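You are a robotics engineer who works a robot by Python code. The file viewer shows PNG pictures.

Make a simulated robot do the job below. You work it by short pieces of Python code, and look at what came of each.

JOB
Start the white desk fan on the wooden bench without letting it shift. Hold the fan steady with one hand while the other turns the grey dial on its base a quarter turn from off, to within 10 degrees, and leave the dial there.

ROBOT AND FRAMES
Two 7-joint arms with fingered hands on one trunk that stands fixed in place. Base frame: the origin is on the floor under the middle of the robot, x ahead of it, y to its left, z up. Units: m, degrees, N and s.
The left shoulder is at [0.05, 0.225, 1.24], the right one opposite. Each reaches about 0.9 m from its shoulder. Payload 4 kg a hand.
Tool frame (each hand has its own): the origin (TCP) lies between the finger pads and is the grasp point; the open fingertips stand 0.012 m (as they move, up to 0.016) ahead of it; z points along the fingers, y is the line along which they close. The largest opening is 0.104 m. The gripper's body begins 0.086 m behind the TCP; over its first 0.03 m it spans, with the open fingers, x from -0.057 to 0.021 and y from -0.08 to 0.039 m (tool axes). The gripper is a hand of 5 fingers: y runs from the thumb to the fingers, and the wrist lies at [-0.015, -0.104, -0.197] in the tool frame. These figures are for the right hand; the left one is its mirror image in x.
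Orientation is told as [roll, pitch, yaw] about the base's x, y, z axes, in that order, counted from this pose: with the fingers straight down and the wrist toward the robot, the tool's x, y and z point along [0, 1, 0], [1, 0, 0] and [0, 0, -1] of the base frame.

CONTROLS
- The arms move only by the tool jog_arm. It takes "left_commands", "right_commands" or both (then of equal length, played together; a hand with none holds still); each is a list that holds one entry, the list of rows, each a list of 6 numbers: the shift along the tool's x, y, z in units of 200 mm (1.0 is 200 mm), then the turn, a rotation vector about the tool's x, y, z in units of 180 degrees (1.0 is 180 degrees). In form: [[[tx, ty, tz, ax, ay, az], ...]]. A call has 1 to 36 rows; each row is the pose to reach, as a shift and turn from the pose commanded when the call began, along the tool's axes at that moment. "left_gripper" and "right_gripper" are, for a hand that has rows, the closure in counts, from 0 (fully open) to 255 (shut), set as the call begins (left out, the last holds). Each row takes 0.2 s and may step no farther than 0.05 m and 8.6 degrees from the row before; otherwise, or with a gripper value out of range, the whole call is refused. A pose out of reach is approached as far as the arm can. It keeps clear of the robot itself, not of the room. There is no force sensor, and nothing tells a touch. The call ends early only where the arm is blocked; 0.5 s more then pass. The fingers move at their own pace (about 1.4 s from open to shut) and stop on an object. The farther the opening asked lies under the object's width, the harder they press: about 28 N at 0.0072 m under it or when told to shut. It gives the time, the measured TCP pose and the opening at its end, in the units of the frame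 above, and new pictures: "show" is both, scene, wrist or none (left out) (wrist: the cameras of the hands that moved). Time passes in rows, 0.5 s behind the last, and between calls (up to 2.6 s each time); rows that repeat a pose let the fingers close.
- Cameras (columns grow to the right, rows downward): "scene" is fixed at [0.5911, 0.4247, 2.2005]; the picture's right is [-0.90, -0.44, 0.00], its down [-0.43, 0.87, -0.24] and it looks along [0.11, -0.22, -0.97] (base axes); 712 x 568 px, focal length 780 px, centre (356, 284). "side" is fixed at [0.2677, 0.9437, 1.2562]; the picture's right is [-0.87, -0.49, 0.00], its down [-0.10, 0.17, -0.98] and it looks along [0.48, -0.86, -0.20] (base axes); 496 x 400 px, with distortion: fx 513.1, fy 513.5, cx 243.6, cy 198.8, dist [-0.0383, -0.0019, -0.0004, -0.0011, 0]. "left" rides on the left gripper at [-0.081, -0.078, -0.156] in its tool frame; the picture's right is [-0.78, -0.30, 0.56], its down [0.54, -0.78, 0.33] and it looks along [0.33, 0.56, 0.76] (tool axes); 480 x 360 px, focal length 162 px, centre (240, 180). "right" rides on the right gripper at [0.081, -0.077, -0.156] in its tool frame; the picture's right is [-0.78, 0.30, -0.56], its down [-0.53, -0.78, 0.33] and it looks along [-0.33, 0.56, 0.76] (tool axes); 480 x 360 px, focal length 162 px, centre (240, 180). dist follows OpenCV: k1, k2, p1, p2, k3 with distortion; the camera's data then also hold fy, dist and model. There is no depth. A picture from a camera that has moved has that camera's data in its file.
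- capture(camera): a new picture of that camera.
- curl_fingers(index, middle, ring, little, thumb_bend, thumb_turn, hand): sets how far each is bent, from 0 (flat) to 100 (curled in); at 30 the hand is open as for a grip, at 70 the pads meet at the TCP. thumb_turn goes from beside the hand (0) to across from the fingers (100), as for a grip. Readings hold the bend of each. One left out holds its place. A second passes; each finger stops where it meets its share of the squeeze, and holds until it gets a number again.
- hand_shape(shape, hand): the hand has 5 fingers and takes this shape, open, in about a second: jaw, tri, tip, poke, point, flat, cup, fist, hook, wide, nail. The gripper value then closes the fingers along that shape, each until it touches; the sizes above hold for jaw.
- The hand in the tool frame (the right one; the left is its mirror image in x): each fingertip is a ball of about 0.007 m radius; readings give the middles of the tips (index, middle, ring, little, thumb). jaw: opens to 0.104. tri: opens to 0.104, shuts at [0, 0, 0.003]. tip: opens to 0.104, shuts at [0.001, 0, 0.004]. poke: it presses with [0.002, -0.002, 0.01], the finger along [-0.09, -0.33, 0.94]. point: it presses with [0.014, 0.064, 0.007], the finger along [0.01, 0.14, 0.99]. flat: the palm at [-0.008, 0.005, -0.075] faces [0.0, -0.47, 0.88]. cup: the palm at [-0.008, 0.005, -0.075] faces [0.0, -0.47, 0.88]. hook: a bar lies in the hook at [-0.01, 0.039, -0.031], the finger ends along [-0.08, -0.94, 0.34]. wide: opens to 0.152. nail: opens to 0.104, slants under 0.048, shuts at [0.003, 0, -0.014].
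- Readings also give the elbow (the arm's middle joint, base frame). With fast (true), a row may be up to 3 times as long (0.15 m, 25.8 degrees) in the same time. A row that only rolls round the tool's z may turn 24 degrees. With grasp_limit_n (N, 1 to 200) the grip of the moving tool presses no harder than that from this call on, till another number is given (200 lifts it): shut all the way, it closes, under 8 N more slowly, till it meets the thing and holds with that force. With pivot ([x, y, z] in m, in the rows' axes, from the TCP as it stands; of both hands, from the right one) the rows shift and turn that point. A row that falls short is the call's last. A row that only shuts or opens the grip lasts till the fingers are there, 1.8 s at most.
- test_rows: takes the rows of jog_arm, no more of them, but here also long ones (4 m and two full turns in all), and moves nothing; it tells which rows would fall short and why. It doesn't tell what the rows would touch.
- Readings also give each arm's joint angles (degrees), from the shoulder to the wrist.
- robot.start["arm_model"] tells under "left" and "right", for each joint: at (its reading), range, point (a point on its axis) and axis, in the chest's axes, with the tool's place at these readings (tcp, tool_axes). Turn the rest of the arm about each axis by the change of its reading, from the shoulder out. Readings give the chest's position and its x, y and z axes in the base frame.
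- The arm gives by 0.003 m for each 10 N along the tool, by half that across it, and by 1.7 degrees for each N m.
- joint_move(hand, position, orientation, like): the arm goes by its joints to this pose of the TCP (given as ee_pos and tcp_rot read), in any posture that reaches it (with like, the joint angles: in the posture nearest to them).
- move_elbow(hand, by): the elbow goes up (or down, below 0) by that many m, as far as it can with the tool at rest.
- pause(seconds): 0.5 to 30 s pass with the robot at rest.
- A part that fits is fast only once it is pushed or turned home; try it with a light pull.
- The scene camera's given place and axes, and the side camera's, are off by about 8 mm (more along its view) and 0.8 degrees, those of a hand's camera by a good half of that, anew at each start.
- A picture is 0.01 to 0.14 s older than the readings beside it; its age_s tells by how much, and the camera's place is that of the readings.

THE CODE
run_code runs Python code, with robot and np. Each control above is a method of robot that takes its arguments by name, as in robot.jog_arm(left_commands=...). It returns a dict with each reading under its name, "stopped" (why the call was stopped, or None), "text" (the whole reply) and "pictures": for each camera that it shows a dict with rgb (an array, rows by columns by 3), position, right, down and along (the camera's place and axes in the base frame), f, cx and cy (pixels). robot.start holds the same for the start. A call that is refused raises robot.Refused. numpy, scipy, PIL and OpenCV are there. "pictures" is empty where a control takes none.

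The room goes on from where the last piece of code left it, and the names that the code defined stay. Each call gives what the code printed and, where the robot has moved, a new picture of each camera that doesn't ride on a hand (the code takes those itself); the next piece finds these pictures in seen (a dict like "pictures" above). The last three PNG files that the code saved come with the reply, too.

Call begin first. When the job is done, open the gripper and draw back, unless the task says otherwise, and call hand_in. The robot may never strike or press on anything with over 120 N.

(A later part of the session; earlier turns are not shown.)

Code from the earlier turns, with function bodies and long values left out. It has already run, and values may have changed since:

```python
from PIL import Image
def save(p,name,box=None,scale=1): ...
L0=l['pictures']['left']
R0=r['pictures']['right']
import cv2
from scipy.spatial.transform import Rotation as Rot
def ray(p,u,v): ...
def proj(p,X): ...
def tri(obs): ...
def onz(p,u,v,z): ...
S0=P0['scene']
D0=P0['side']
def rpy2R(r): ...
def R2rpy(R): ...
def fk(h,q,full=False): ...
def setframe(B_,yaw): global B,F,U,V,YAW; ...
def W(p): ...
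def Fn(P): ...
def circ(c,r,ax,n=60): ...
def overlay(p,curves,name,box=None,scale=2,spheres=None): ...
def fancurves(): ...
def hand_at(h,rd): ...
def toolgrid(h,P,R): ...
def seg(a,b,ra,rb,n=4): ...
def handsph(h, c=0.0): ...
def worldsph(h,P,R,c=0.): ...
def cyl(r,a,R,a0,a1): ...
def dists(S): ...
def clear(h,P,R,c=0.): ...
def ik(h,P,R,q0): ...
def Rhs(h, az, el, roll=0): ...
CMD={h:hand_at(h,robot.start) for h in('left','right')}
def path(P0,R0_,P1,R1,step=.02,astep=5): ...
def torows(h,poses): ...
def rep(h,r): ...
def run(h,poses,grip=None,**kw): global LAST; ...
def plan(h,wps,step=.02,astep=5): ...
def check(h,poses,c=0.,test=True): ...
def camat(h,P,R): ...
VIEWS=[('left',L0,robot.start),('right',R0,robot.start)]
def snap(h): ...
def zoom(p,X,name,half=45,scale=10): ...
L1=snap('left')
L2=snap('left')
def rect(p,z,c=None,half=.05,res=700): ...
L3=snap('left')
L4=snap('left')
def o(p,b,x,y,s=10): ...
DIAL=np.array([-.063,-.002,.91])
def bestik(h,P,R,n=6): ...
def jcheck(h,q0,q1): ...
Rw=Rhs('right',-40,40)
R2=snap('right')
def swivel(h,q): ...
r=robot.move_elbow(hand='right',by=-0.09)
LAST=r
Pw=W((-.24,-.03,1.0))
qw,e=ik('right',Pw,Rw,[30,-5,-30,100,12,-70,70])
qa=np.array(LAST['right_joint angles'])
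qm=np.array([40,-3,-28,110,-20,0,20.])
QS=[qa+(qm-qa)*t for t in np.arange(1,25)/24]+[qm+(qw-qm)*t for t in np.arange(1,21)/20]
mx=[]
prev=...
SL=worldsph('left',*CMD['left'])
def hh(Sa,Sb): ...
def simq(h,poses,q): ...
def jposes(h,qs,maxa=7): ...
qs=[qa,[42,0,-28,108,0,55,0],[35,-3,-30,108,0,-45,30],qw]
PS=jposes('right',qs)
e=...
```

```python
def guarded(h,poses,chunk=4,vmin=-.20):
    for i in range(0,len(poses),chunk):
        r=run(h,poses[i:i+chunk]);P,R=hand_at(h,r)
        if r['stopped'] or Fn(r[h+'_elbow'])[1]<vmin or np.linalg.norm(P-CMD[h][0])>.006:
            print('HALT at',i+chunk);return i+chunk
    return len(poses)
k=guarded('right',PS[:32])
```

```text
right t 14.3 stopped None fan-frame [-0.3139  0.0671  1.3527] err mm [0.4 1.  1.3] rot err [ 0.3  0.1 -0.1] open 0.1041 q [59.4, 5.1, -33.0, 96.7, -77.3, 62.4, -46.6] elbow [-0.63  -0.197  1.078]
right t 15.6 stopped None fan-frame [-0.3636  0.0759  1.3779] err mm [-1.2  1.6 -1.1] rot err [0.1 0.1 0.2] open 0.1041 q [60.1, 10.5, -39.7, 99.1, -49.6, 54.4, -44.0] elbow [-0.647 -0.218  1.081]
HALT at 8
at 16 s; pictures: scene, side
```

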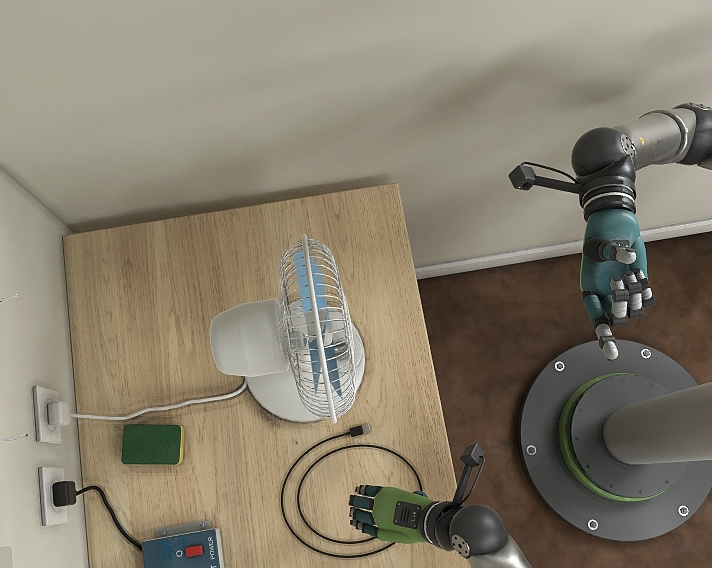

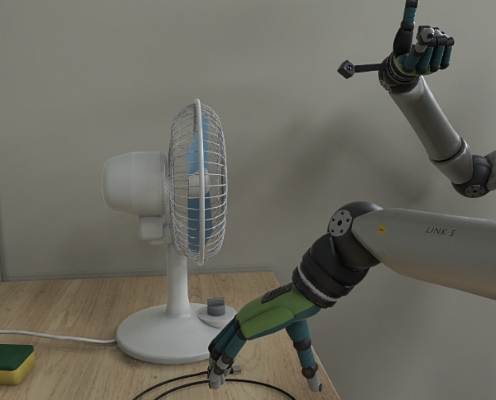

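```python
def tuck(h='right',vt=-.10):
    global LAST
    q=LAST[h+'_joint angles'];P,R,pts,_=fk(h,q,True);s=pts[1];w=pts[5];e=pts[3];ax=(w-s)/np.linalg.norm(w-s)
    E=np.array([Fn(s+Rot.from_rotvec(ax*np.radians(a)).apply(e-s)) for a in range(0,90)])
    i=0
    while i<89 and E[i+1,2]<E[i,2]-.0003 and E[i,1]<vt: i+=1
    dz=E[i,2]-E[0,2]
    if dz<-.008:
        r=robot.move_elbow(hand=h,by=float(dz));LAST=r;print(' tuck',round(dz,3),Fn(r[h+'_elbow']).round(3),r[h+'_joint angles'],r['stopped'])
def guarded(h,poses,chunk=3,vmin=-.225):
    for i in range(0,len(poses),chunk):
        if Fn(LAST[h+'_elbow'])[1]<-.14: tuck(h)
        r=run(h,poses[i:i+chunk]);P,R=hand_at(h,r)
        if r['stopped'] or Fn(r[h+'_elbow'])[1]<vmin or np.linalg.norm(P-CMD[h][0])>.006:
            print('HALT at',i+chunk);return i+chunk
    return len(poses)
rest=PS[8:];n=len(rest)
off=[.08*min(1,(i+1)/6,(n-1-i)/10) for i in range(n)]
PS2=[(P+V*d,R) for (P,R),d in zip(rest,off)]
print(min(hh(worldsph('right',*p),SL) for p in PS2),min(clear('right',*p)['cage'] for p in PS2))
k=guarded('right',PS2[:24])
```

```text
0.15737662068936595 0.094
 tuck -0.053 [-0.614 -0.122  1.033] [50.2, -6.4, -21.3, 99.1, -71.5, 72.6, -32.8] None
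right t 17.8 stopped None fan-frame [-0.3963  0.1106  1.3984] err mm [-0.7  2.1 -0.5] rot err [ 0.1 -0.1 -0.3] open 0.1041 q [49.4, -4.4, -29.9, 103.1, -56.3, 60.6, -26.5] elbow [-0.623 -0.13   1.026]
right t 18.9 stopped None fan-frame [-0.4248  0.1344  1.4167] err mm [-0.1  0.3  0.2] rot err [ 0.   0.  -0.3] open 0.1041 q [49.5, -3.2, -37.9, 106.2, -39.0, 50.5, -25.1] elbow [-0.627 -0.137  1.026]
right t 20.0 stopped None fan-frame [-0.4489  0.1134  1.4312] err mm [-0.   0.6  0.5] rot err [ 0.2  0.2 -0.2] open 0.1041 q [48.8, -1.1, -40.5, 107.8, -18.9, 48.5, -24.7] elbow [-0.635 -0.143  1.021]
 tuck -0.02 [-0.633 -0.109  1.007] [45.0, -5.9, -36.0, 107.8, -28.1, 51.2, -17.2] None
right t 21.6 stopped None fan-frame [-0.4665  0.0873  1.4401] err mm [ 0.9  0.6 -0.6] rot err [-0.1  0.1 -0.1] open 0.1041 q [45.1, -2.7, -39.2, 109.3, -7.2, 49.8, -17.0] elbow [-0.648 -0.127  1.003]
right t 22.6 stopped None fan-frame [-0.4521  0.0669  1.4444] err mm [-0.1  2.6 -1.1] rot err [ 0.2 -0.1 -0.1] open 0.1041 q [44.7, -0.9, -41.8, 110.4, 10.0, 44.6, -17.4] elbow [-0.65  -0.134  1.001]
right t 23.7 stopped None fan-frame [-0.3794  0.0524  1.4309] err mm [-0.2  1.  -0.8] rot err [ 0.3  0.2 -0.1] open 0.1041 q [42.9, -1.8, -41.9, 110.6, 22.4, 27.0, -22.2] elbow [-0.651 -0.123  0.995]
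right t 24.7 stopped None fan-frame [-0.3127  0.0372  1.3938] err mm [ 1.3  1.7 -0.7] rot err [-0.1 -0.2  0.2] open 0.1041 q [39.6, -4.7, -39.7, 109.8, 46.9, 11.4, -40.5] elbow [-0.656 -0.101  0.982]
right t 26.9 stopped None fan-frame [-0.2629  0.0217  1.3362] err mm [ 0.2  2.2 -1.3] rot err [-0.   0.   0.1] open 0.1041 q [61.6, 13.0, -65.3, 110.1, 120.1, 41.6, -82.2] elbow [-0.658 -0.229  1.082]
HALT at 24
at 27 s; pictures: scene, side
```

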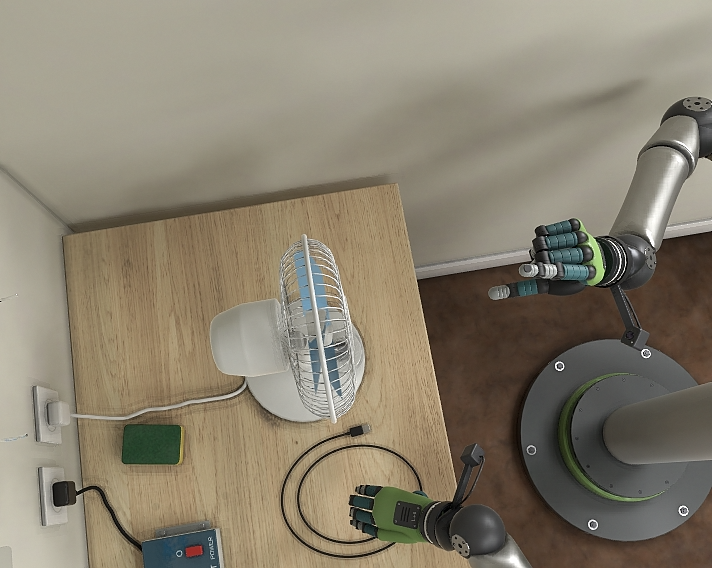

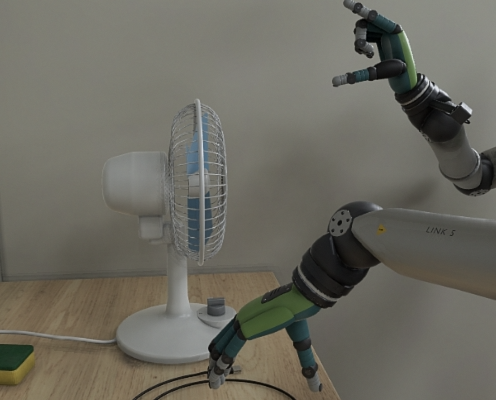

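```python
SH=np.array([.05,-.225,1.24]);WR=np.array([-.015,-.104,-.197])
def worst(P,R):
    w=P+R@WR;d=np.linalg.norm(w-SH);ax=(w-SH)/d;a=(.3506**2-.3306**2+d*d)/(2*d);rad=np.sqrt(max(0,.3506**2-a*a))
    return round(float(Fn(SH+ax*a)[1]-rad*np.sqrt(1-(ax@V)**2)),3)
tuck()
P,R=CMD['right'];print('wrist',Fn(P+R@WR),worst(P,R),LAST['right_joint angles'])
Ph=W((-.32,.06,1.44))-R@WR;print(Fn(Ph),worst(Ph,R))
ps=plan('right',[(P+V*.07+[0,0,.1],R),(Ph,R)]);check('right',ps,test=False);print([worst(*p) for p in ps])
k=guarded('right',ps)
```

```text
tuck -0.107 [-0.661 -0.113  0.983] [40.2, -2.7, -42.9, 110.2, 131.1, 18.1, -115.2] None
wrist [-0.44742622 -0.00799696  1.21452634] -0.27 [40.2, -2.7, -42.9, 110.2, 131.1, 18.1, -115.2]
[-0.13570656  0.08747953  1.56301296] -0.139
16 rows; min clear {'cage': 0.186, 'motor': 0.277, 'stem': 0.332, 'base': 0.445, 'pod': 0.43, 'dial': 0.412, 'bench': 0.548, 'wall': 0.272}
ik err 0.0 q [  83.  -22.  -39.   68.  138.   23. -108.] elbow [-0.527 -0.07   1.217] min elbow v -0.12
[-0.265, -0.26, -0.254, -0.248, -0.241, -0.234, -0.226, -0.22, -0.213, -0.205, -0.197, -0.188, -0.177, -0.166, -0.153, -0.139]
right t 29.3 stopped None fan-frame [-0.2641  0.0513  1.3787] err mm [-1.   1.8 -1.7] rot err [-0.1  0.   0. ] open 0.1041 q [53.1, -0.4, -51.4, 110.1, 132.3, 31.9, -108.5] elbow [-0.625 -0.151  1.041]
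 tuck -0.034 [-0.63  -0.113  1.011] [46.7, -6.1, -45.2, 110.2, 138.4, 25.4, -122.0] None
right t 31.1 stopped None fan-frame [-0.2649  0.0806  1.4224] err mm [-1.8  1.1 -0.9] rot err [-0.1  0.  -0.1] open 0.1041 q [59.3, -5.2, -51.7, 108.6, 138.9, 37.0, -114.6] elbow [-0.595 -0.139  1.072]
right t 32.2 stopped None fan-frame [-0.2333  0.0884  1.4659] err mm [ 1.5 -0.7  0.5] rot err [-0.1  0.   0. ] open 0.1041 q [73.6, -4.2, -56.5, 100.3, 140.5, 42.2, -103.3] elbow [-0.573 -0.165  1.152]
 tuck -0.058 [-0.566 -0.096  1.094] [61.8, -13.9, -44.8, 100.2, 144.8, 32.3, -124.4] None
right t 34.3 stopped None fan-frame [-0.192   0.0893  1.51  ] err mm [0.4 0.9 2.8] rot err [-0.   0.1  0.1] open 0.1041 q [74.9, -13.0, -47.5, 87.9, 142.2, 32.9, -110.2] elbow [-0.547 -0.118  1.164]
right t 35.4 stopped None fan-frame [-0.1504  0.0884  1.5494] err mm [-0.6  0.7  0.3] rot err [-0.   0.1  0.1] open 0.1041 q [87.5, -13.2, -52.2, 73.4, 139.0, 31.7, -94.1] elbow [-0.54  -0.117  1.238]
right t 36.1 stopped None fan-frame [-0.1375  0.0859  1.5639] err mm [-1.8 -1.6  0.9] rot err [-0.   0.   0.1] open 0.1041 q [91.8, -13.7, -54.1, 67.9, 137.7, 30.9, -88.2] elbow [-0.539 -0.117  1.262]
at 36 s; pictures: scene, side
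```

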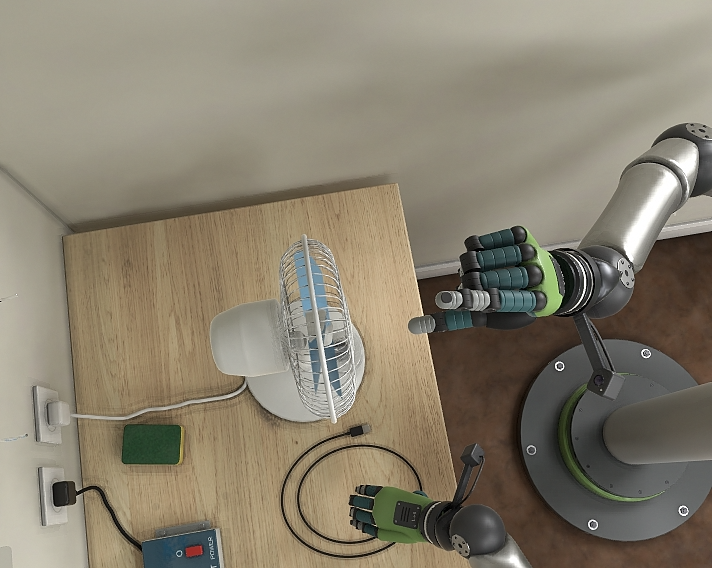

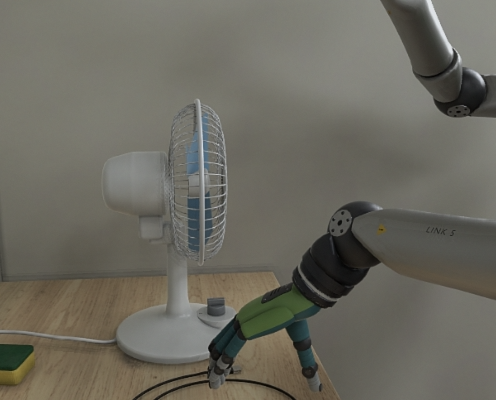

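```python
Rf=Rhs('right',-35,-5);Pf=W((-.32,.06,1.46))-Rf@WR
qf,e=ik('right',Pf,Rf,[92,-14,-54,68,-20,-45,90]);print(Fn(Pf),qf.round(),e,worst(Pf,Rf));jcheck('right',LAST['right_joint angles'],qf)
r=robot.joint_move(hand='right',position=Pf.tolist(),orientation=R2rpy(Rf).tolist(),like=qf.tolist());LAST=r;CMD['right']=(Pf,Rf);rep('right',r)
```

```text
[-0.10066008  0.08662291  1.4921126 ] [ 87. -22. -38.  65.   6. -53. 127.] 0.0001378862202289485 -0.133
{'cage': 0.193, 'motor': 0.283, 'stem': 0.393, 'base': 0.565, 'pod': 0.547, 'dial': 0.521, 'bench': 0.579, 'wall': 0.317} elbow v [-0.115 -0.108 -0.101 -0.093 -0.086 -0.078 -0.071] tcp range [-0.19  0.09  1.49] [-0.1   0.22  1.58]
right t 41.7 stopped None fan-frame [-0.1     0.0868  1.4914] err mm [ 0.6  0.2 -0.7] rot err [-0.   0.2  0.1] open 0.1041 q [114.8, -7.0, -84.9, 65.1, 29.3, -42.0, 169.7] elbow [-0.579 -0.13   1.385]
at 42 s; pictures: scene, side
```

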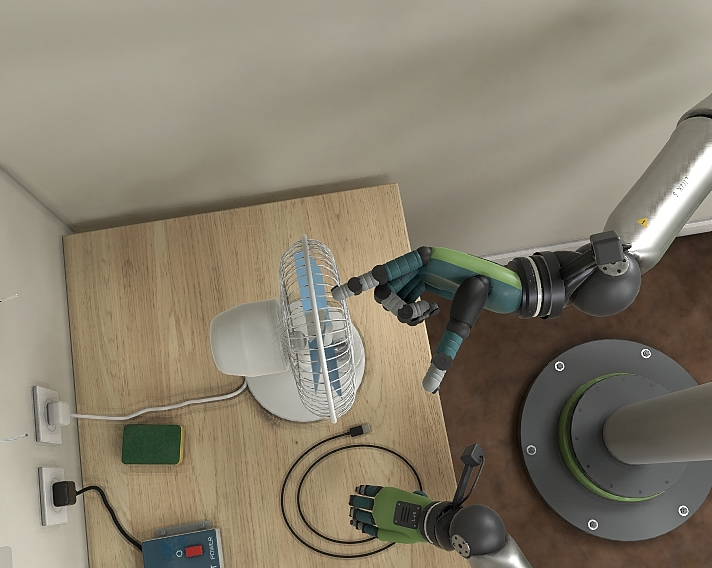

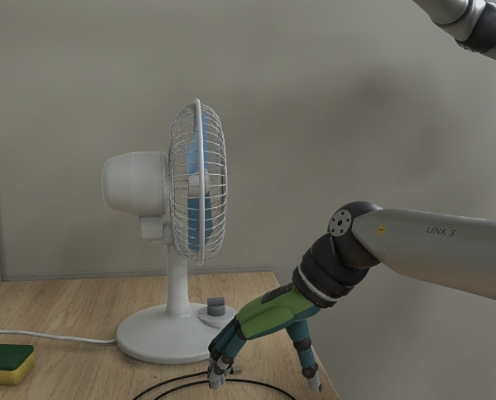

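```python
r=robot.move_elbow(hand='right',by=-0.12);LAST=r;rep('right',r)
def atw(w,R): return (W(w)-R@WR,R)
wps=[atw((-.39,.04,1.36),Rhs('right',-45,10)),atw((-.39,.02,1.2),Rhs('right',-45,30)),(W((-.18,0,.97)),Rhs('right',-45,40))]
ps=plan('right',wps);check('right',ps,.0,test=False);print([worst(*p) for p in ps][::3],min(hh(worldsph('right',*p),SL) for p in ps))
```

```text
right t 43.1 stopped None fan-frame [-0.1     0.0864  1.4911] err mm [ 0.6 -0.2 -1. ] rot err [-0.3  0.4  0.1] open 0.1041 q [92.8, -16.1, -49.8, 65.1, 13.1, -51.3, 137.4] elbow [-0.535 -0.101  1.268]
30 rows; min clear {'cage': 0.051, 'motor': 0.131, 'stem': 0.11, 'base': 0.09, 'pod': 0.083, 'dial': 0.079, 'bench': 0.085, 'wall': 0.217}
ik err 0.0 q [ 63.  11. -80.  85.  20. -47. 116.] elbow [-0.645 -0.219  1.085] min elbow v -0.219
[-0.145, -0.175, -0.198, -0.214, -0.222, -0.227, -0.229, -0.231, -0.236, -0.236] 0.05841028552610905
at 43 s; pictures: scene, side
```

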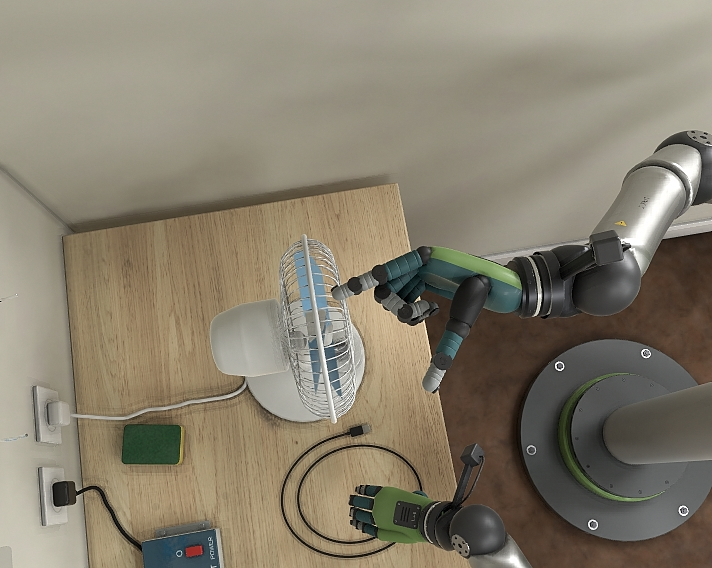

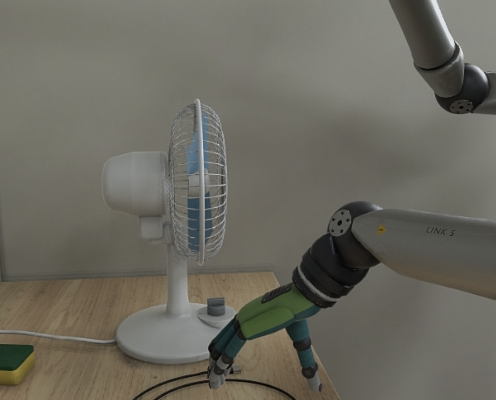

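```python
r=run('right',[CMD['right']],grip=120);print(r['right_bend'],r['right_fingertips'])
k=guarded('right',ps,chunk=4,vmin=-.24)
R3=snap('right');save(R3,'a.png',None,2);zoom(R3,W(DIAL-[0,0,.015]),'b.png')
```

```text
right t 44.8 stopped None fan-frame [-0.1     0.0865  1.4911] err mm [ 0.7 -0.1 -1. ] rot err [-0.3  0.2  0.1] open 0.0543 q [92.8, -16.1, -49.9, 65.1, 13.0, -51.2, 137.6] elbow [-0.535 -0.101  1.268]
[48.0, 93.0, 95.0, 96.0, 49.0, 100.0] [[0.0005, 0.0338, 0.0035], [-0.0092, -0.0034, -0.047], [-0.0254, -0.0067, -0.0559], [-0.0364, -0.0085, -0.062], [-0.0002, -0.035, 0.0027]]
right t 46.0 stopped None fan-frame [-0.1355  0.096   1.4225] err mm [-0.7  1.  -2.3] rot err [ 0.3  0.  -0. ] open 0.0547 q [95.1, -4.0, -66.2, 80.3, 22.7, -52.5, 147.4] elbow [-0.565 -0.166  1.278]
 tuck -0.095 [-0.54  -0.108  1.193] [79.2, -15.1, -44.3, 80.1, 13.2, -58.8, 122.9] None
right t 48.5 stopped None fan-frame [-0.1681  0.1021  1.3575] err mm [ 0.8 -1.3  0.1] rot err [ 0.4 -0.2  0.2] open 0.0547 q [82.4, -2.4, -59.5, 91.1, 23.3, -57.9, 132.8] elbow [-0.571 -0.175  1.204]
 tuck -0.081 [-0.554 -0.107  1.129] [68.2, -14.0, -42.3, 90.9, 15.4, -64.5, 111.3] None
right t 50.8 stopped None fan-frame [-0.1826  0.0986  1.284 ] err mm [-1.9  1.4 -0. ] rot err [ 0.2 -0.2 -0.2] open 0.0547 q [71.8, -2.1, -57.1, 96.1, 21.1, -62.1, 122.4] elbow [-0.581 -0.171  1.14 ]
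 tuck -0.063 [-0.575 -0.099  1.077] [59.2, -12.7, -42.9, 96.0, 14.4, -67.5, 103.9] None
right t 53.2 stopped None fan-frame [-0.1852  0.0855  1.2071] err mm [-0.1 -0.7 -1.6] rot err [ 0.2 -0.3  0. ] open 0.0547 q [63.3, -0.9, -57.3, 97.7, 18.7, -63.3, 114.5] elbow [-0.598 -0.166  1.092]
 tuck -0.054 [-0.6   -0.107  1.045] [52.8, -9.3, -45.5, 97.7, 13.5, -67.4, 99.4] None
right t 55.4 stopped None fan-frame [-0.1896  0.0766  1.1342] err mm [-0.2  1.4  0.9] rot err [ 0.2 -0.2 -0.3] open 0.0547 q [55.7, -0.3, -57.3, 97.6, 15.8, -64.2, 107.1] elbow [-0.618 -0.156  1.054]
 tuck -0.042 [-0.623 -0.108  1.017] [47.4, -6.7, -47.9, 97.7, 11.7, -67.0, 95.2] None
right t 57.5 stopped None fan-frame [-0.1884  0.0506  1.065 ] err mm [-1.4  2.3 -1.3] rot err [0.2 0.1 0.1] open 0.0547 q [48.7, 0.6, -55.1, 94.4, 14.5, -61.3, 98.2] elbow [-0.64  -0.146  1.017]
 tuck -0.03 [-0.647 -0.109  0.994] [42.9, -4.1, -47.9, 94.3, 11.8, -63.1, 89.5] None
right t 59.5 stopped None fan-frame [-0.1835  0.0173  1.0028] err mm [-1.2  1.2  0.7] rot err [-0.1  0.1  0.1] open 0.0547 q [43.6, 1.2, -52.3, 89.1, 14.0, -56.9, 89.4] elbow [-0.663 -0.138  0.997]
right t 60.2 stopped None fan-frame [-0.1826  0.0022  0.9717] err mm [-2.6  2.2  1.7] rot err [ 0.2 -0.2  0.1] open 0.0547 q [42.6, 2.3, -52.6, 85.7, 14.4, -53.6, 87.3] elbow [-0.669 -0.139  0.992]
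b.png box (np.int64(179), np.int64(140), np.int64(269), np.int64(230)) scale 10
at 60 s; pictures: scene, side, a.png, b.png
```

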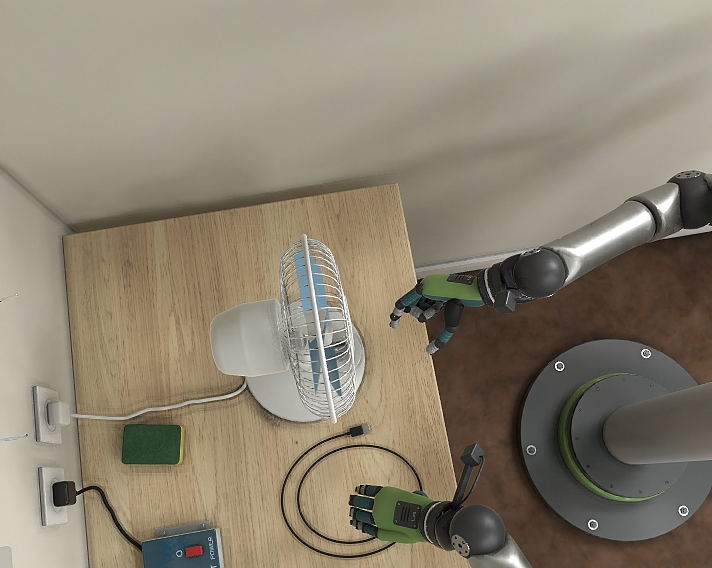

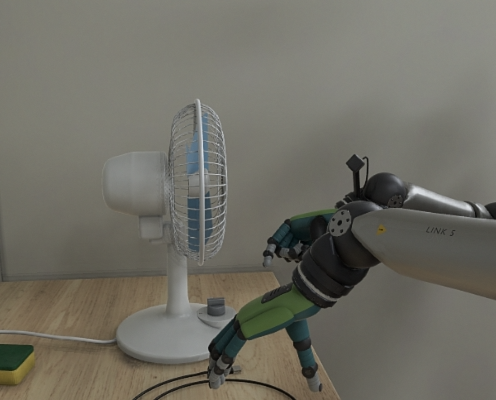

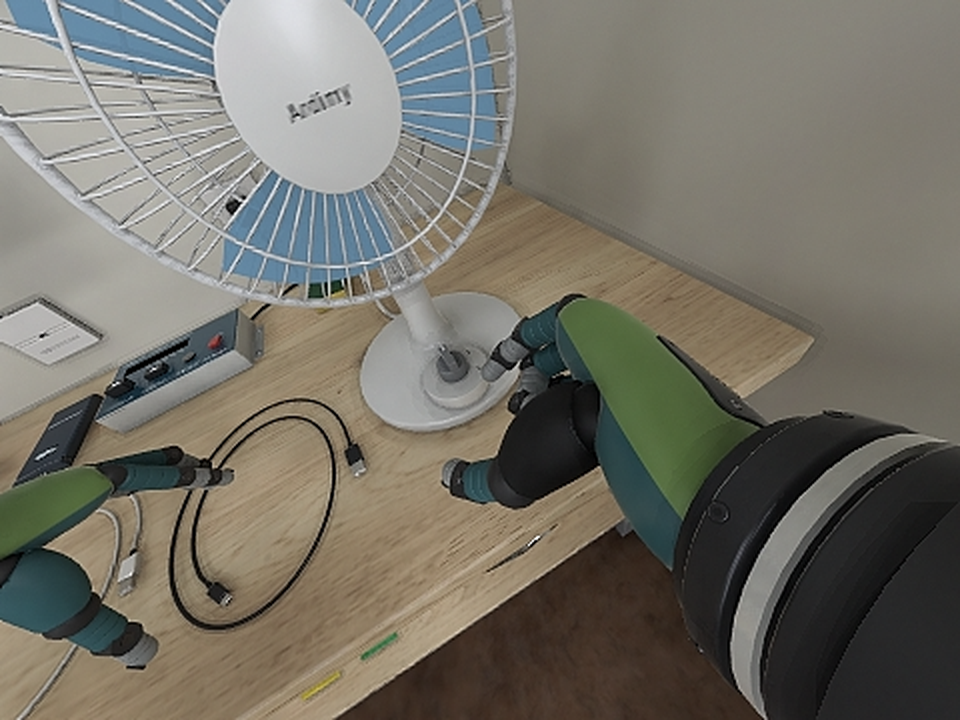

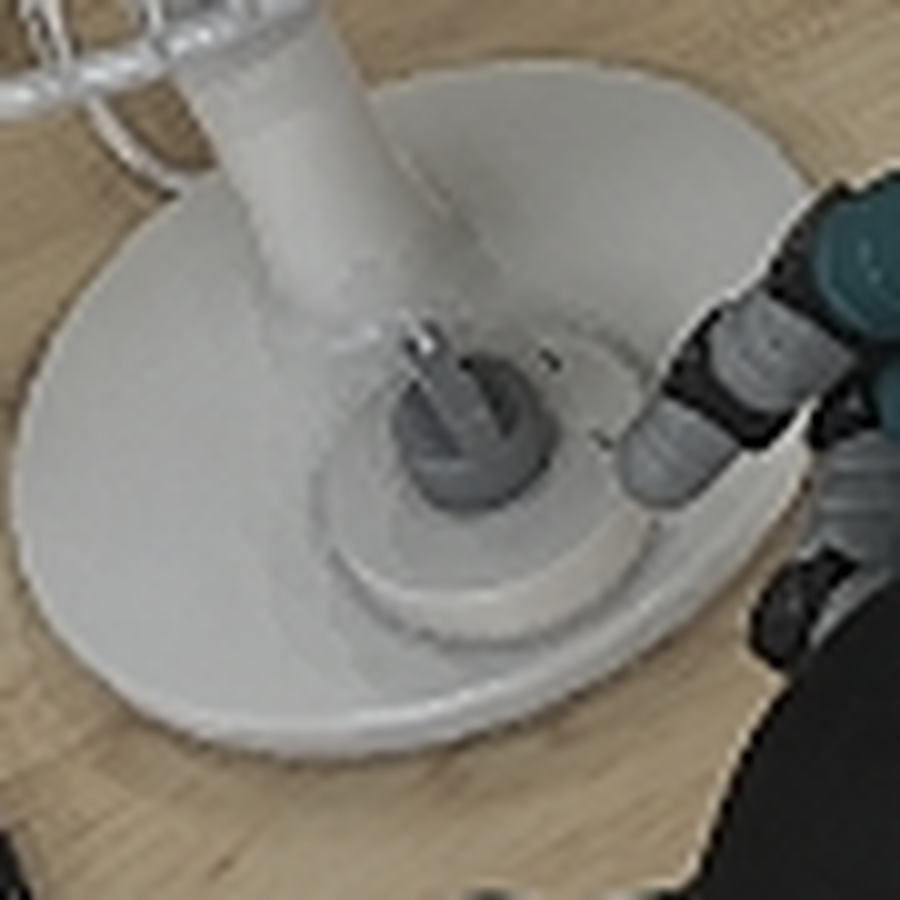

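```python
RL=Rhs('left',85,8)
wps=[(W((-.08,.27,.96)),CMD['left'][1]),(W((-.02,.20,.955)),RL),(W((-.007,.11,.955)),RL)]
ps=plan('left',wps);check('left',ps);SR=worldsph('right',*CMD['right'],.5);print(min(hh(worldsph('left',*p),SR) for p in ps))
for i,(q,e,el) in enumerate(simq('left',ps,LAST['left_joint angles'])):
    if i%4==3 or i==len(ps)-1: print(i,q.round(),round(e,1),el.round(2))
```

```text
27 rows; min clear {'cage': 0.055, 'motor': 0.082, 'stem': 0.096, 'base': 0.051, 'pod': 0.09, 'dial': 0.091, 'bench': 0.055, 'wall': 0.415}
ik err 0.0 q [ 18.  43. -17.  78. 110.  -9.  20.] elbow [-0.39   0.497  0.997] min elbow v 0.497
every row is in reach
left fingertips at the last pose, as now bent (base frame): [[0.732, 0.404, 0.96], [0.732, 0.406, 0.943], [0.729, 0.411, 0.927], [0.713, 0.425, 0.915], [0.642, 0.329, 0.955]]
0.13210222909941619
3 [ 35.  75. -40. 105.  52. -62.  46.] 0.0 [-0.35  0.6   1.17]
7 [ 28.  79. -37. 102.  60. -43.  53.] 0.0 [-0.36  0.61  1.18]
11 [ 22.  79. -36.  97.  70. -24.  57.] 0.0 [-0.37  0.62  1.17]
15 [ 15.  75. -33.  92.  93.  -9.  44.] 0.0 [-0.38  0.61  1.15]
19 [  3.  54.  -7.  85. 112. -15.  18.] 0.0 [-0.42  0.58  1.03]
23 [  9.  43.  -6.  81. 114. -15.  14.] 0.0 [-0.42  0.52  0.99]
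26 [ 18.  43. -17.  78. 110.  -9.  20.] 0.0 [-0.39  0.5   1.  ]
at 60 s; pictures: scene, side
```

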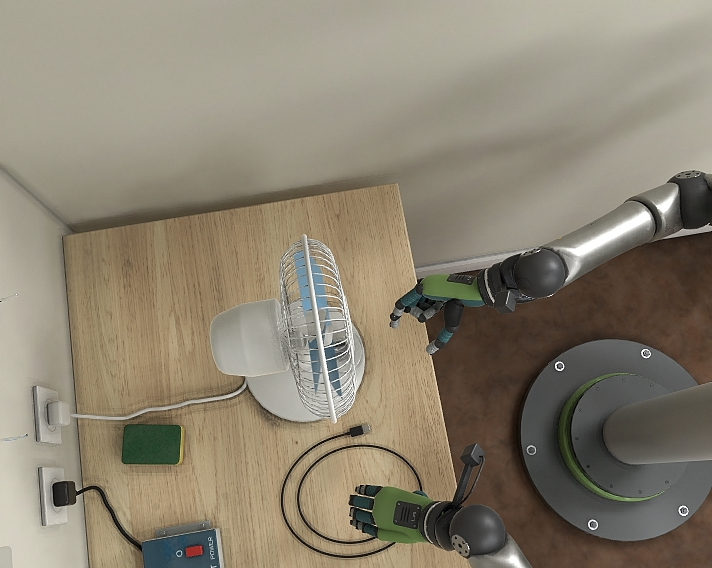

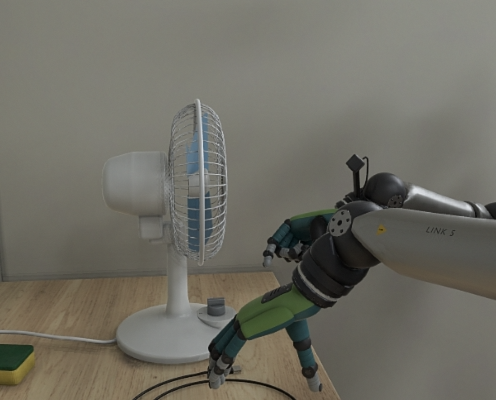

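```python
def chunks(h,poses,n=6):
    for i in range(0,len(poses),n):
        r=run(h,poses[i:i+n]);P,R=hand_at(h,r)
        if r['stopped'] or np.linalg.norm(P-CMD[h][0])>.006 or r[h+'_elbow'][2]<.93: print('HALT',i+n);return False
    return True
chunks('left',ps)
L5=snap('left');R4=snap('right');save(L5,'a.png',None,2);save(R4,'b.png',None,2)
```

```text
left t 61.7 stopped None fan-frame [-0.0726  0.2615  0.96  ] err mm [ 0.8 -0.8  0.6] rot err [-0.1 -0.3  0.1] open 0.1037 q [31.0, 77.4, -37.7, 103.6, 55.9, -52.1, 49.7] elbow [-0.361  0.603  1.171]
left t 63.4 stopped None fan-frame [-0.0521  0.2397  0.9554] err mm [ 1.2  0.8 -2.4] rot err [ 0.1 -0.2  0.1] open 0.1037 q [21.1, 79.0, -35.5, 96.8, 69.8, -23.8, 56.6] elbow [-0.372  0.618  1.176]
left t 65.0 stopped None fan-frame [-0.0331  0.2171  0.956 ] err mm [ 0.3  1.5 -0.1] rot err [ 0.  -0.2  0.1] open 0.1037 q [6.5, 66.2, -18.9, 88.4, 111.0, -9.8, 24.0] elbow [-0.394  0.601  1.097]
left t 66.6 stopped None fan-frame [-0.0161  0.1646  0.9554] err mm [-1.3  0.6  0.4] rot err [-0.3 -0.1 -0.2] open 0.1037 q [9.2, 44.0, -6.8, 80.8, 117.9, -14.2, 10.8] elbow [-0.417  0.527  0.992]
left t 67.7 stopped None fan-frame [-0.0061  0.1107  0.9537] err mm [ 0.9  0.7 -1.3] rot err [-0.2 -0.1 -0.2] open 0.1037 q [17.9, 42.5, -17.1, 77.4, 113.8, -9.0, 15.7] elbow [-0.39   0.495  0.999]
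at 68 s; pictures: scene, side, a.png, b.png
```

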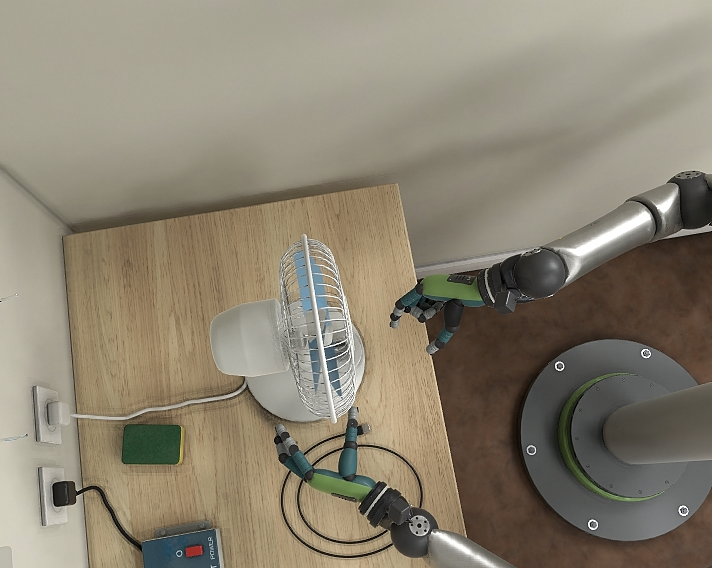

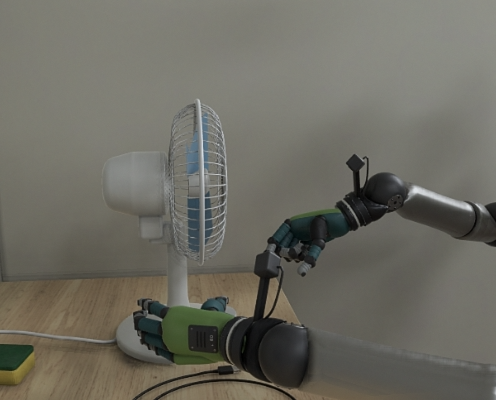

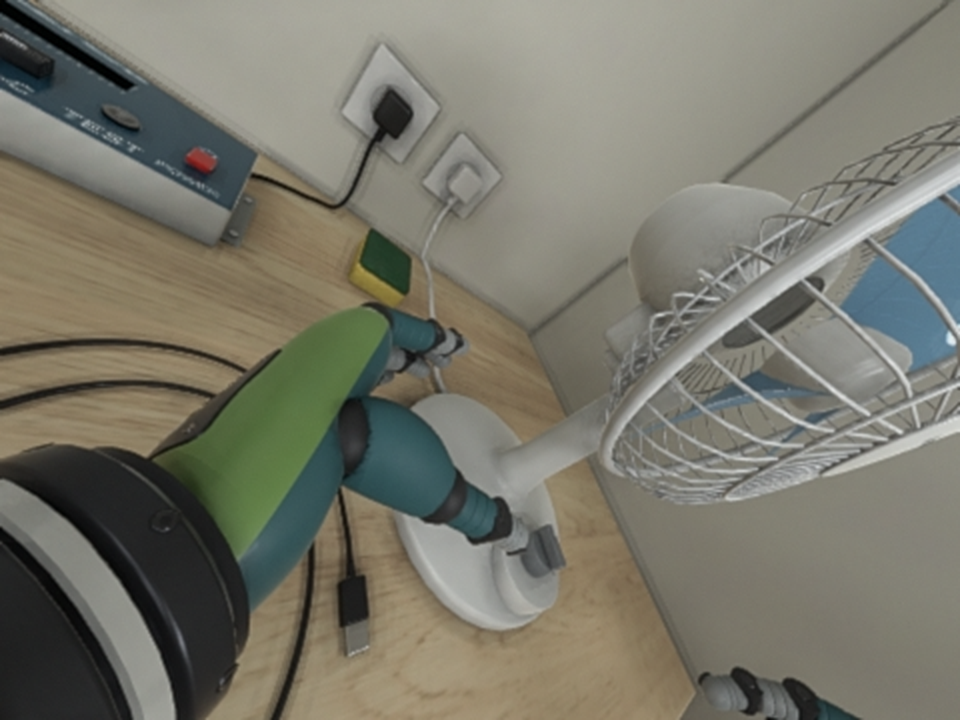

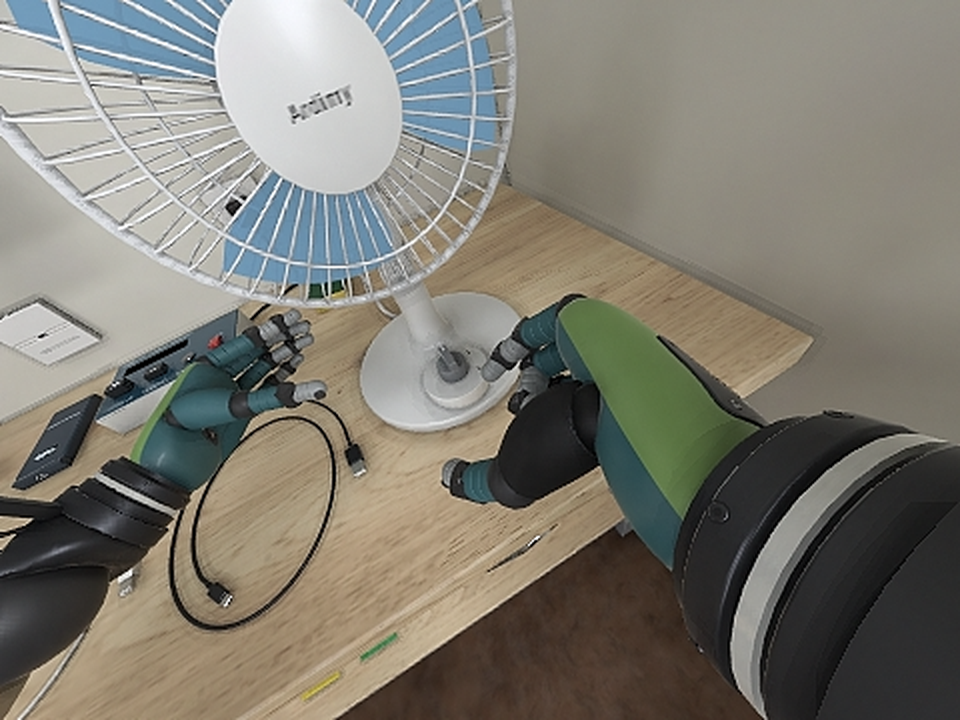

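```python
def tips(h,rd):
    P,R=hand_at(h,rd);T=np.array(rd[h+'_fingertips']);return np.c_[T@R.T+P,np.full(5,.007)]
def mosaic(items,name,half=14,scale=14,ncol=4,draw=True):
    ims=[]
    for p,s in items:
        c=proj(p,s[:3]).round().astype(int);box=(int(c[0]-half),int(c[1]-half),int(c[0]+half),int(c[1]+half))
        print(len(ims),box,proj(p,s[:3]).round(1))
        ims.append(overlay(p,[],None,box,scale,[s] if draw else None))
    w=ims[0].width;im=Image.new('RGB',(w*ncol,w*((len(ims)+ncol-1)//ncol)))
    for i,x in enumerate(ims): im.paste(x,((i%ncol)*w,(i//ncol)*w))
    im.save(name)
r=robot.pause(seconds=.5);LAST=r
L5=snap('left');R4=snap('right')
TL=tips('left',r);TR=tips('right',r)
mosaic([(L5,TL[0]),(L5,TL[4]),(L5,TR[0]),(R4,TR[0]),(R4,TR[4]),(R4,TL[0]),(R4,TL[4]),(R0,tips('right',robot.start)[4])],'a.png')
```

```text
0 (217, 156, 245, 184) [230.8 170.4]
1 (244, 249, 272, 277) [257.9 263. ]
2 (350, 332, 378, 360) [364. 346.]
3 (232, 175, 260, 203) [245.6 188.8]
4 (214, 228, 242, 256) [228.1 242.3]
5 (130, 144, 158, 172) [144.3 158.1]
6 (142, 182, 170, 210) [155.7 195.6]
7 (206, 249, 234, 277) [220.4 262.9]
at 68 s; pictures: scene, side, a.png
```

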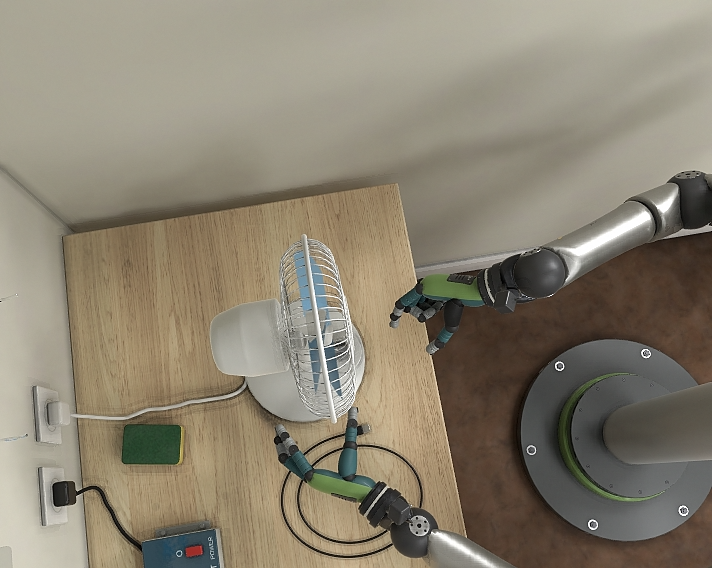

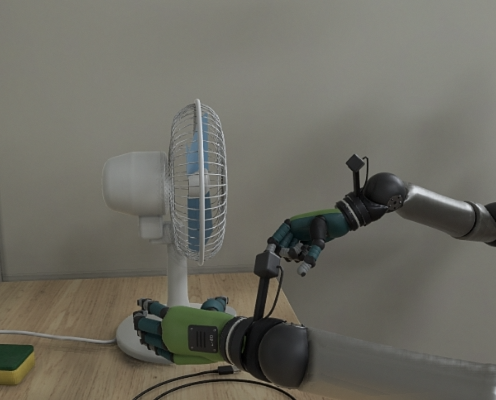

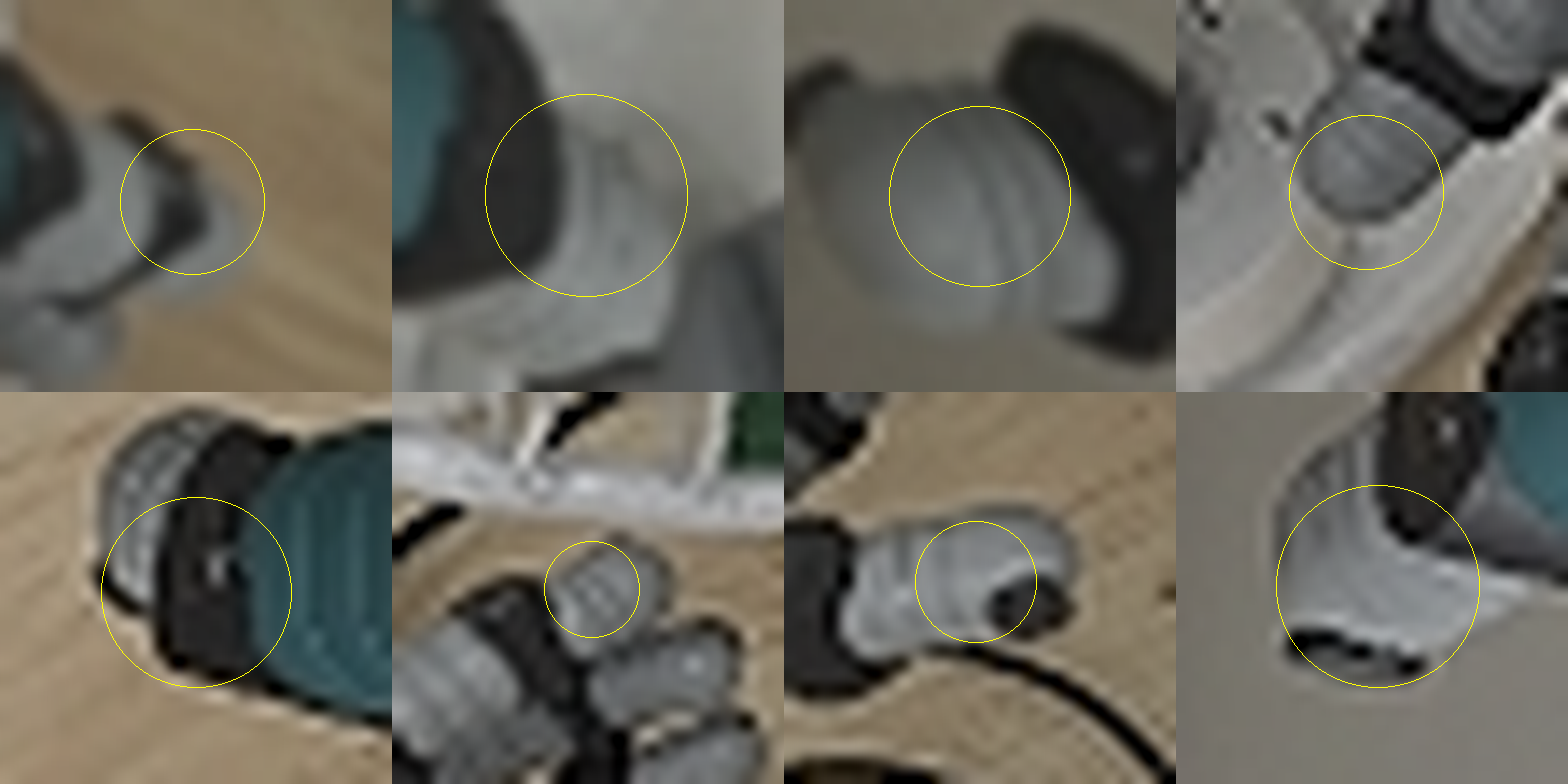

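```python
def projN(p,X):
    d=X-p['position'];z=d@p['along'];x=d@p['right']/z;y=d@p['down']/z
    if 'dist' in p:
        k1,k2,p1,p2,k3=p['dist']; r2=x*x+y*y; s=1+k1*r2+k2*r2*r2+k3*r2**3
        x,y=x*s+2*p1*x*y+p2*(r2+2*x*x), y*s+p1*(r2+2*y*y)+2*p2*x*y
    return np.c_[p['cx']+p['f']*x,p['cy']+p.get('fy',p['f'])*y],z
def raysN(p,uv):
    if 'dist' in p:
        K=np.array([[p['f'],0,p['cx']],[0,p['fy'],p['cy']],[0,0,1]]);xy=cv2.undistortPoints(uv[:,None,:].astype(float),K,np.array(p['dist']))[:,0]
    else: xy=(uv-[p['cx'],p['cy']])/p['f']
    return xy[:,:1]*p['right']+xy[:,1:]*p['down']+p['along']
def corr(p,d):
    M=np.array([p['right'],p['down'],p['along']]).T;q=dict(p);q['position']=p['position']+M@d[:3];M2=M@Rot.from_rotvec(d[3:]).as_matrix()
    q['right'],q['down'],q['along']=M2.T;return q
VW={'L0':('left',L0),'L1':('left',L1),'L2':('left',L2),'L3':('left',L3),'L4':('left',L4),'L5':('left',L5),'R0':('right',R0),'R2':('right',R2),'R4':('right',R4),'S0':('scene',S0),'D0':('side',D0)}
CAL={k:np.zeros(6) for k in('left','right','scene','side')}
gu=np.arange(-.24,.32,.001);gv=np.arange(-.3,.5,.001);uu,vv=np.meshgrid(gu,gv,indexing='ij')
def ortho(p,zb):
    X=W(np.c_[uu.ravel(),vv.ravel(),np.full(uu.size,zb)]);uv,z=projN(p,X);uv[z<.02]=-99
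    m=(uv-.5).astype(np.float32).reshape(*uu.shape,2);im=cv2.remap(np.asarray(p['rgb']).astype(np.uint8),m[...,0],m[...,1],cv2.INTER_CUBIC).astype(np.float32)
    wood=((im[...,0]>im[...,2]*1.22)&(im[...,0]>im[...,1]*1.05)&(im[...,0]>75)).astype(np.float32)
    g=np.log(im.mean(2)+10);g=cv2.GaussianBlur(g,(0,0),1.3)-cv2.GaussianBlur(g,(0,0),7)
    return g,wood
def matches(zb,s=14):
    cams={k:corr(p,CAL[c]) for k,(c,p) in VW.items()};O={k:ortho(p,zb) for k,p in cams.items()};ks=list(VW);out=[];h=22
    for ia,a in enumerate(ks):
        for b in ks[ia+1:]:
            A=[];Bb=[]
            for i in range(h+s,len(gu)-h-s,30):
                for j in range(h+s,len(gv)-h-s,30):
                    if O[a][1][i-h:i+h+1,j-h:j+h+1].mean()<.85 or O[b][1][i-h:i+h+1,j-h:j+h+1].mean()<.85: continue
                    m=cv2.matchTemplate(O[b][0][i-h-s:i+h+s+1,j-h-s:j+h+s+1],O[a][0][i-h:i+h+1,j-h:j+h+1],cv2.TM_CCOEFF_NORMED)
                    y,x=np.unravel_index(m.argmax(),m.shape)
                    if m[y,x]<.7 or min(y,x)<1 or max(y,x)>2*s-1: continue
                    cy=m[y-1,x]+m[y+1,x]-2*m[y,x];cx=m[y,x-1]+m[y,x+1]-2*m[y,x]
                    if max(cx,cy)>-.012: continue
                    dy=y-s+.5*(m[y-1,x]-m[y+1,x])/cy;dx=x-s+.5*(m[y,x-1]-m[y,x+1])/cx
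                    A.append([gu[i],gv[j],zb]);Bb.append([gu[i]+dy*.001,gv[j]+dx*.001,zb])
            if A: out.append((a,b,projN(cams[a],W(np.array(A)))[0],projN(cams[b],W(np.array(Bb)))[0]))
    return out
MT=matches(.85);print([(a,b,len(x)) for a,b,x,y in MT])
mosaic([(L2,tips('left',VIEWS[3][2])[4]),(L2,tips('left',VIEWS[3][2])[0])],'a.png',ncol=2)
zoom(L5,W(DIAL-[0,0,.015]),'b.png',30,15);zoom(L5,W((0,0,.95)),'c.png',45,10)
```

```text
[('L0', 'L1', 101), ('L0', 'L2', 59), ('L0', 'L3', 40), ('L0', 'L4', 75), ('L0', 'L5', 19), ('L0', 'R0', 33), ('L0', 'R2', 46), ('L0', 'R4', 33), ('L0', 'S0', 64), ('L0', 'D0', 16), ('L1', 'L2', 58), ('L1', 'L3', 38), ('L1', 'L4', 67), ('L1', 'L5', 12), ('L1', 'R0', 25), ('L1', 'R2', 44), ('L1', 'R4', 40), ('L1', 'S0', 58), ('L1', 'D0', 14), ('L2', 'L3', 46), ('L2', 'L4', 51), ('L2', 'L5', 11), ('L2', 'R0', 31), ('L2', 'R2', 28), ('L2', 'R4', 30), ('L2', 'S0', 49), ('L2', 'D0', 20), ('L3', 'L4', 35), ('L3', 'L5', 7), ('L3', 'R0', 19), ('L3', 'R2', 20), ('L3', 'R4', 18), ('L3', 'S0', 33), ('L3', 'D0', 15), ('L4', 'L5', 15), ('L4', 'R0', 30), ('L4', 'R2', 33), ('L4', 'R4', 36), ('L4', 'S0', 54), ('L4', 'D0', 23), ('L5', 'R0', 4), ('L5', 'R2', 3), ('L5', 'R4', 2), ('L5', 'S0', 20), ('R0', 'R2', 42), ('R0', 'R4', 51), ('R0', 'S0', 31), ('R0', 'D0', 47), ('R2', 'R4', 30), ('R2', 'S0', 34), ('R2', 'D0', 20), ('R4', 'S0', 32), ('R4', 'D0', 25), ('S0', 'D0', 9)]
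0 (246, 249, 274, 277) [259.9 263.1]
1 (218, 156, 246, 184) [232.1 170.5]
b.png box (np.int64(241), np.int64(244), np.int64(301), np.int64(304)) scale 15
c.png box (np.int64(238), np.int64(176), np.int64(328), np.int64(266)) scale 10
at 68 s; pictures: a.png, b.png, c.png
```

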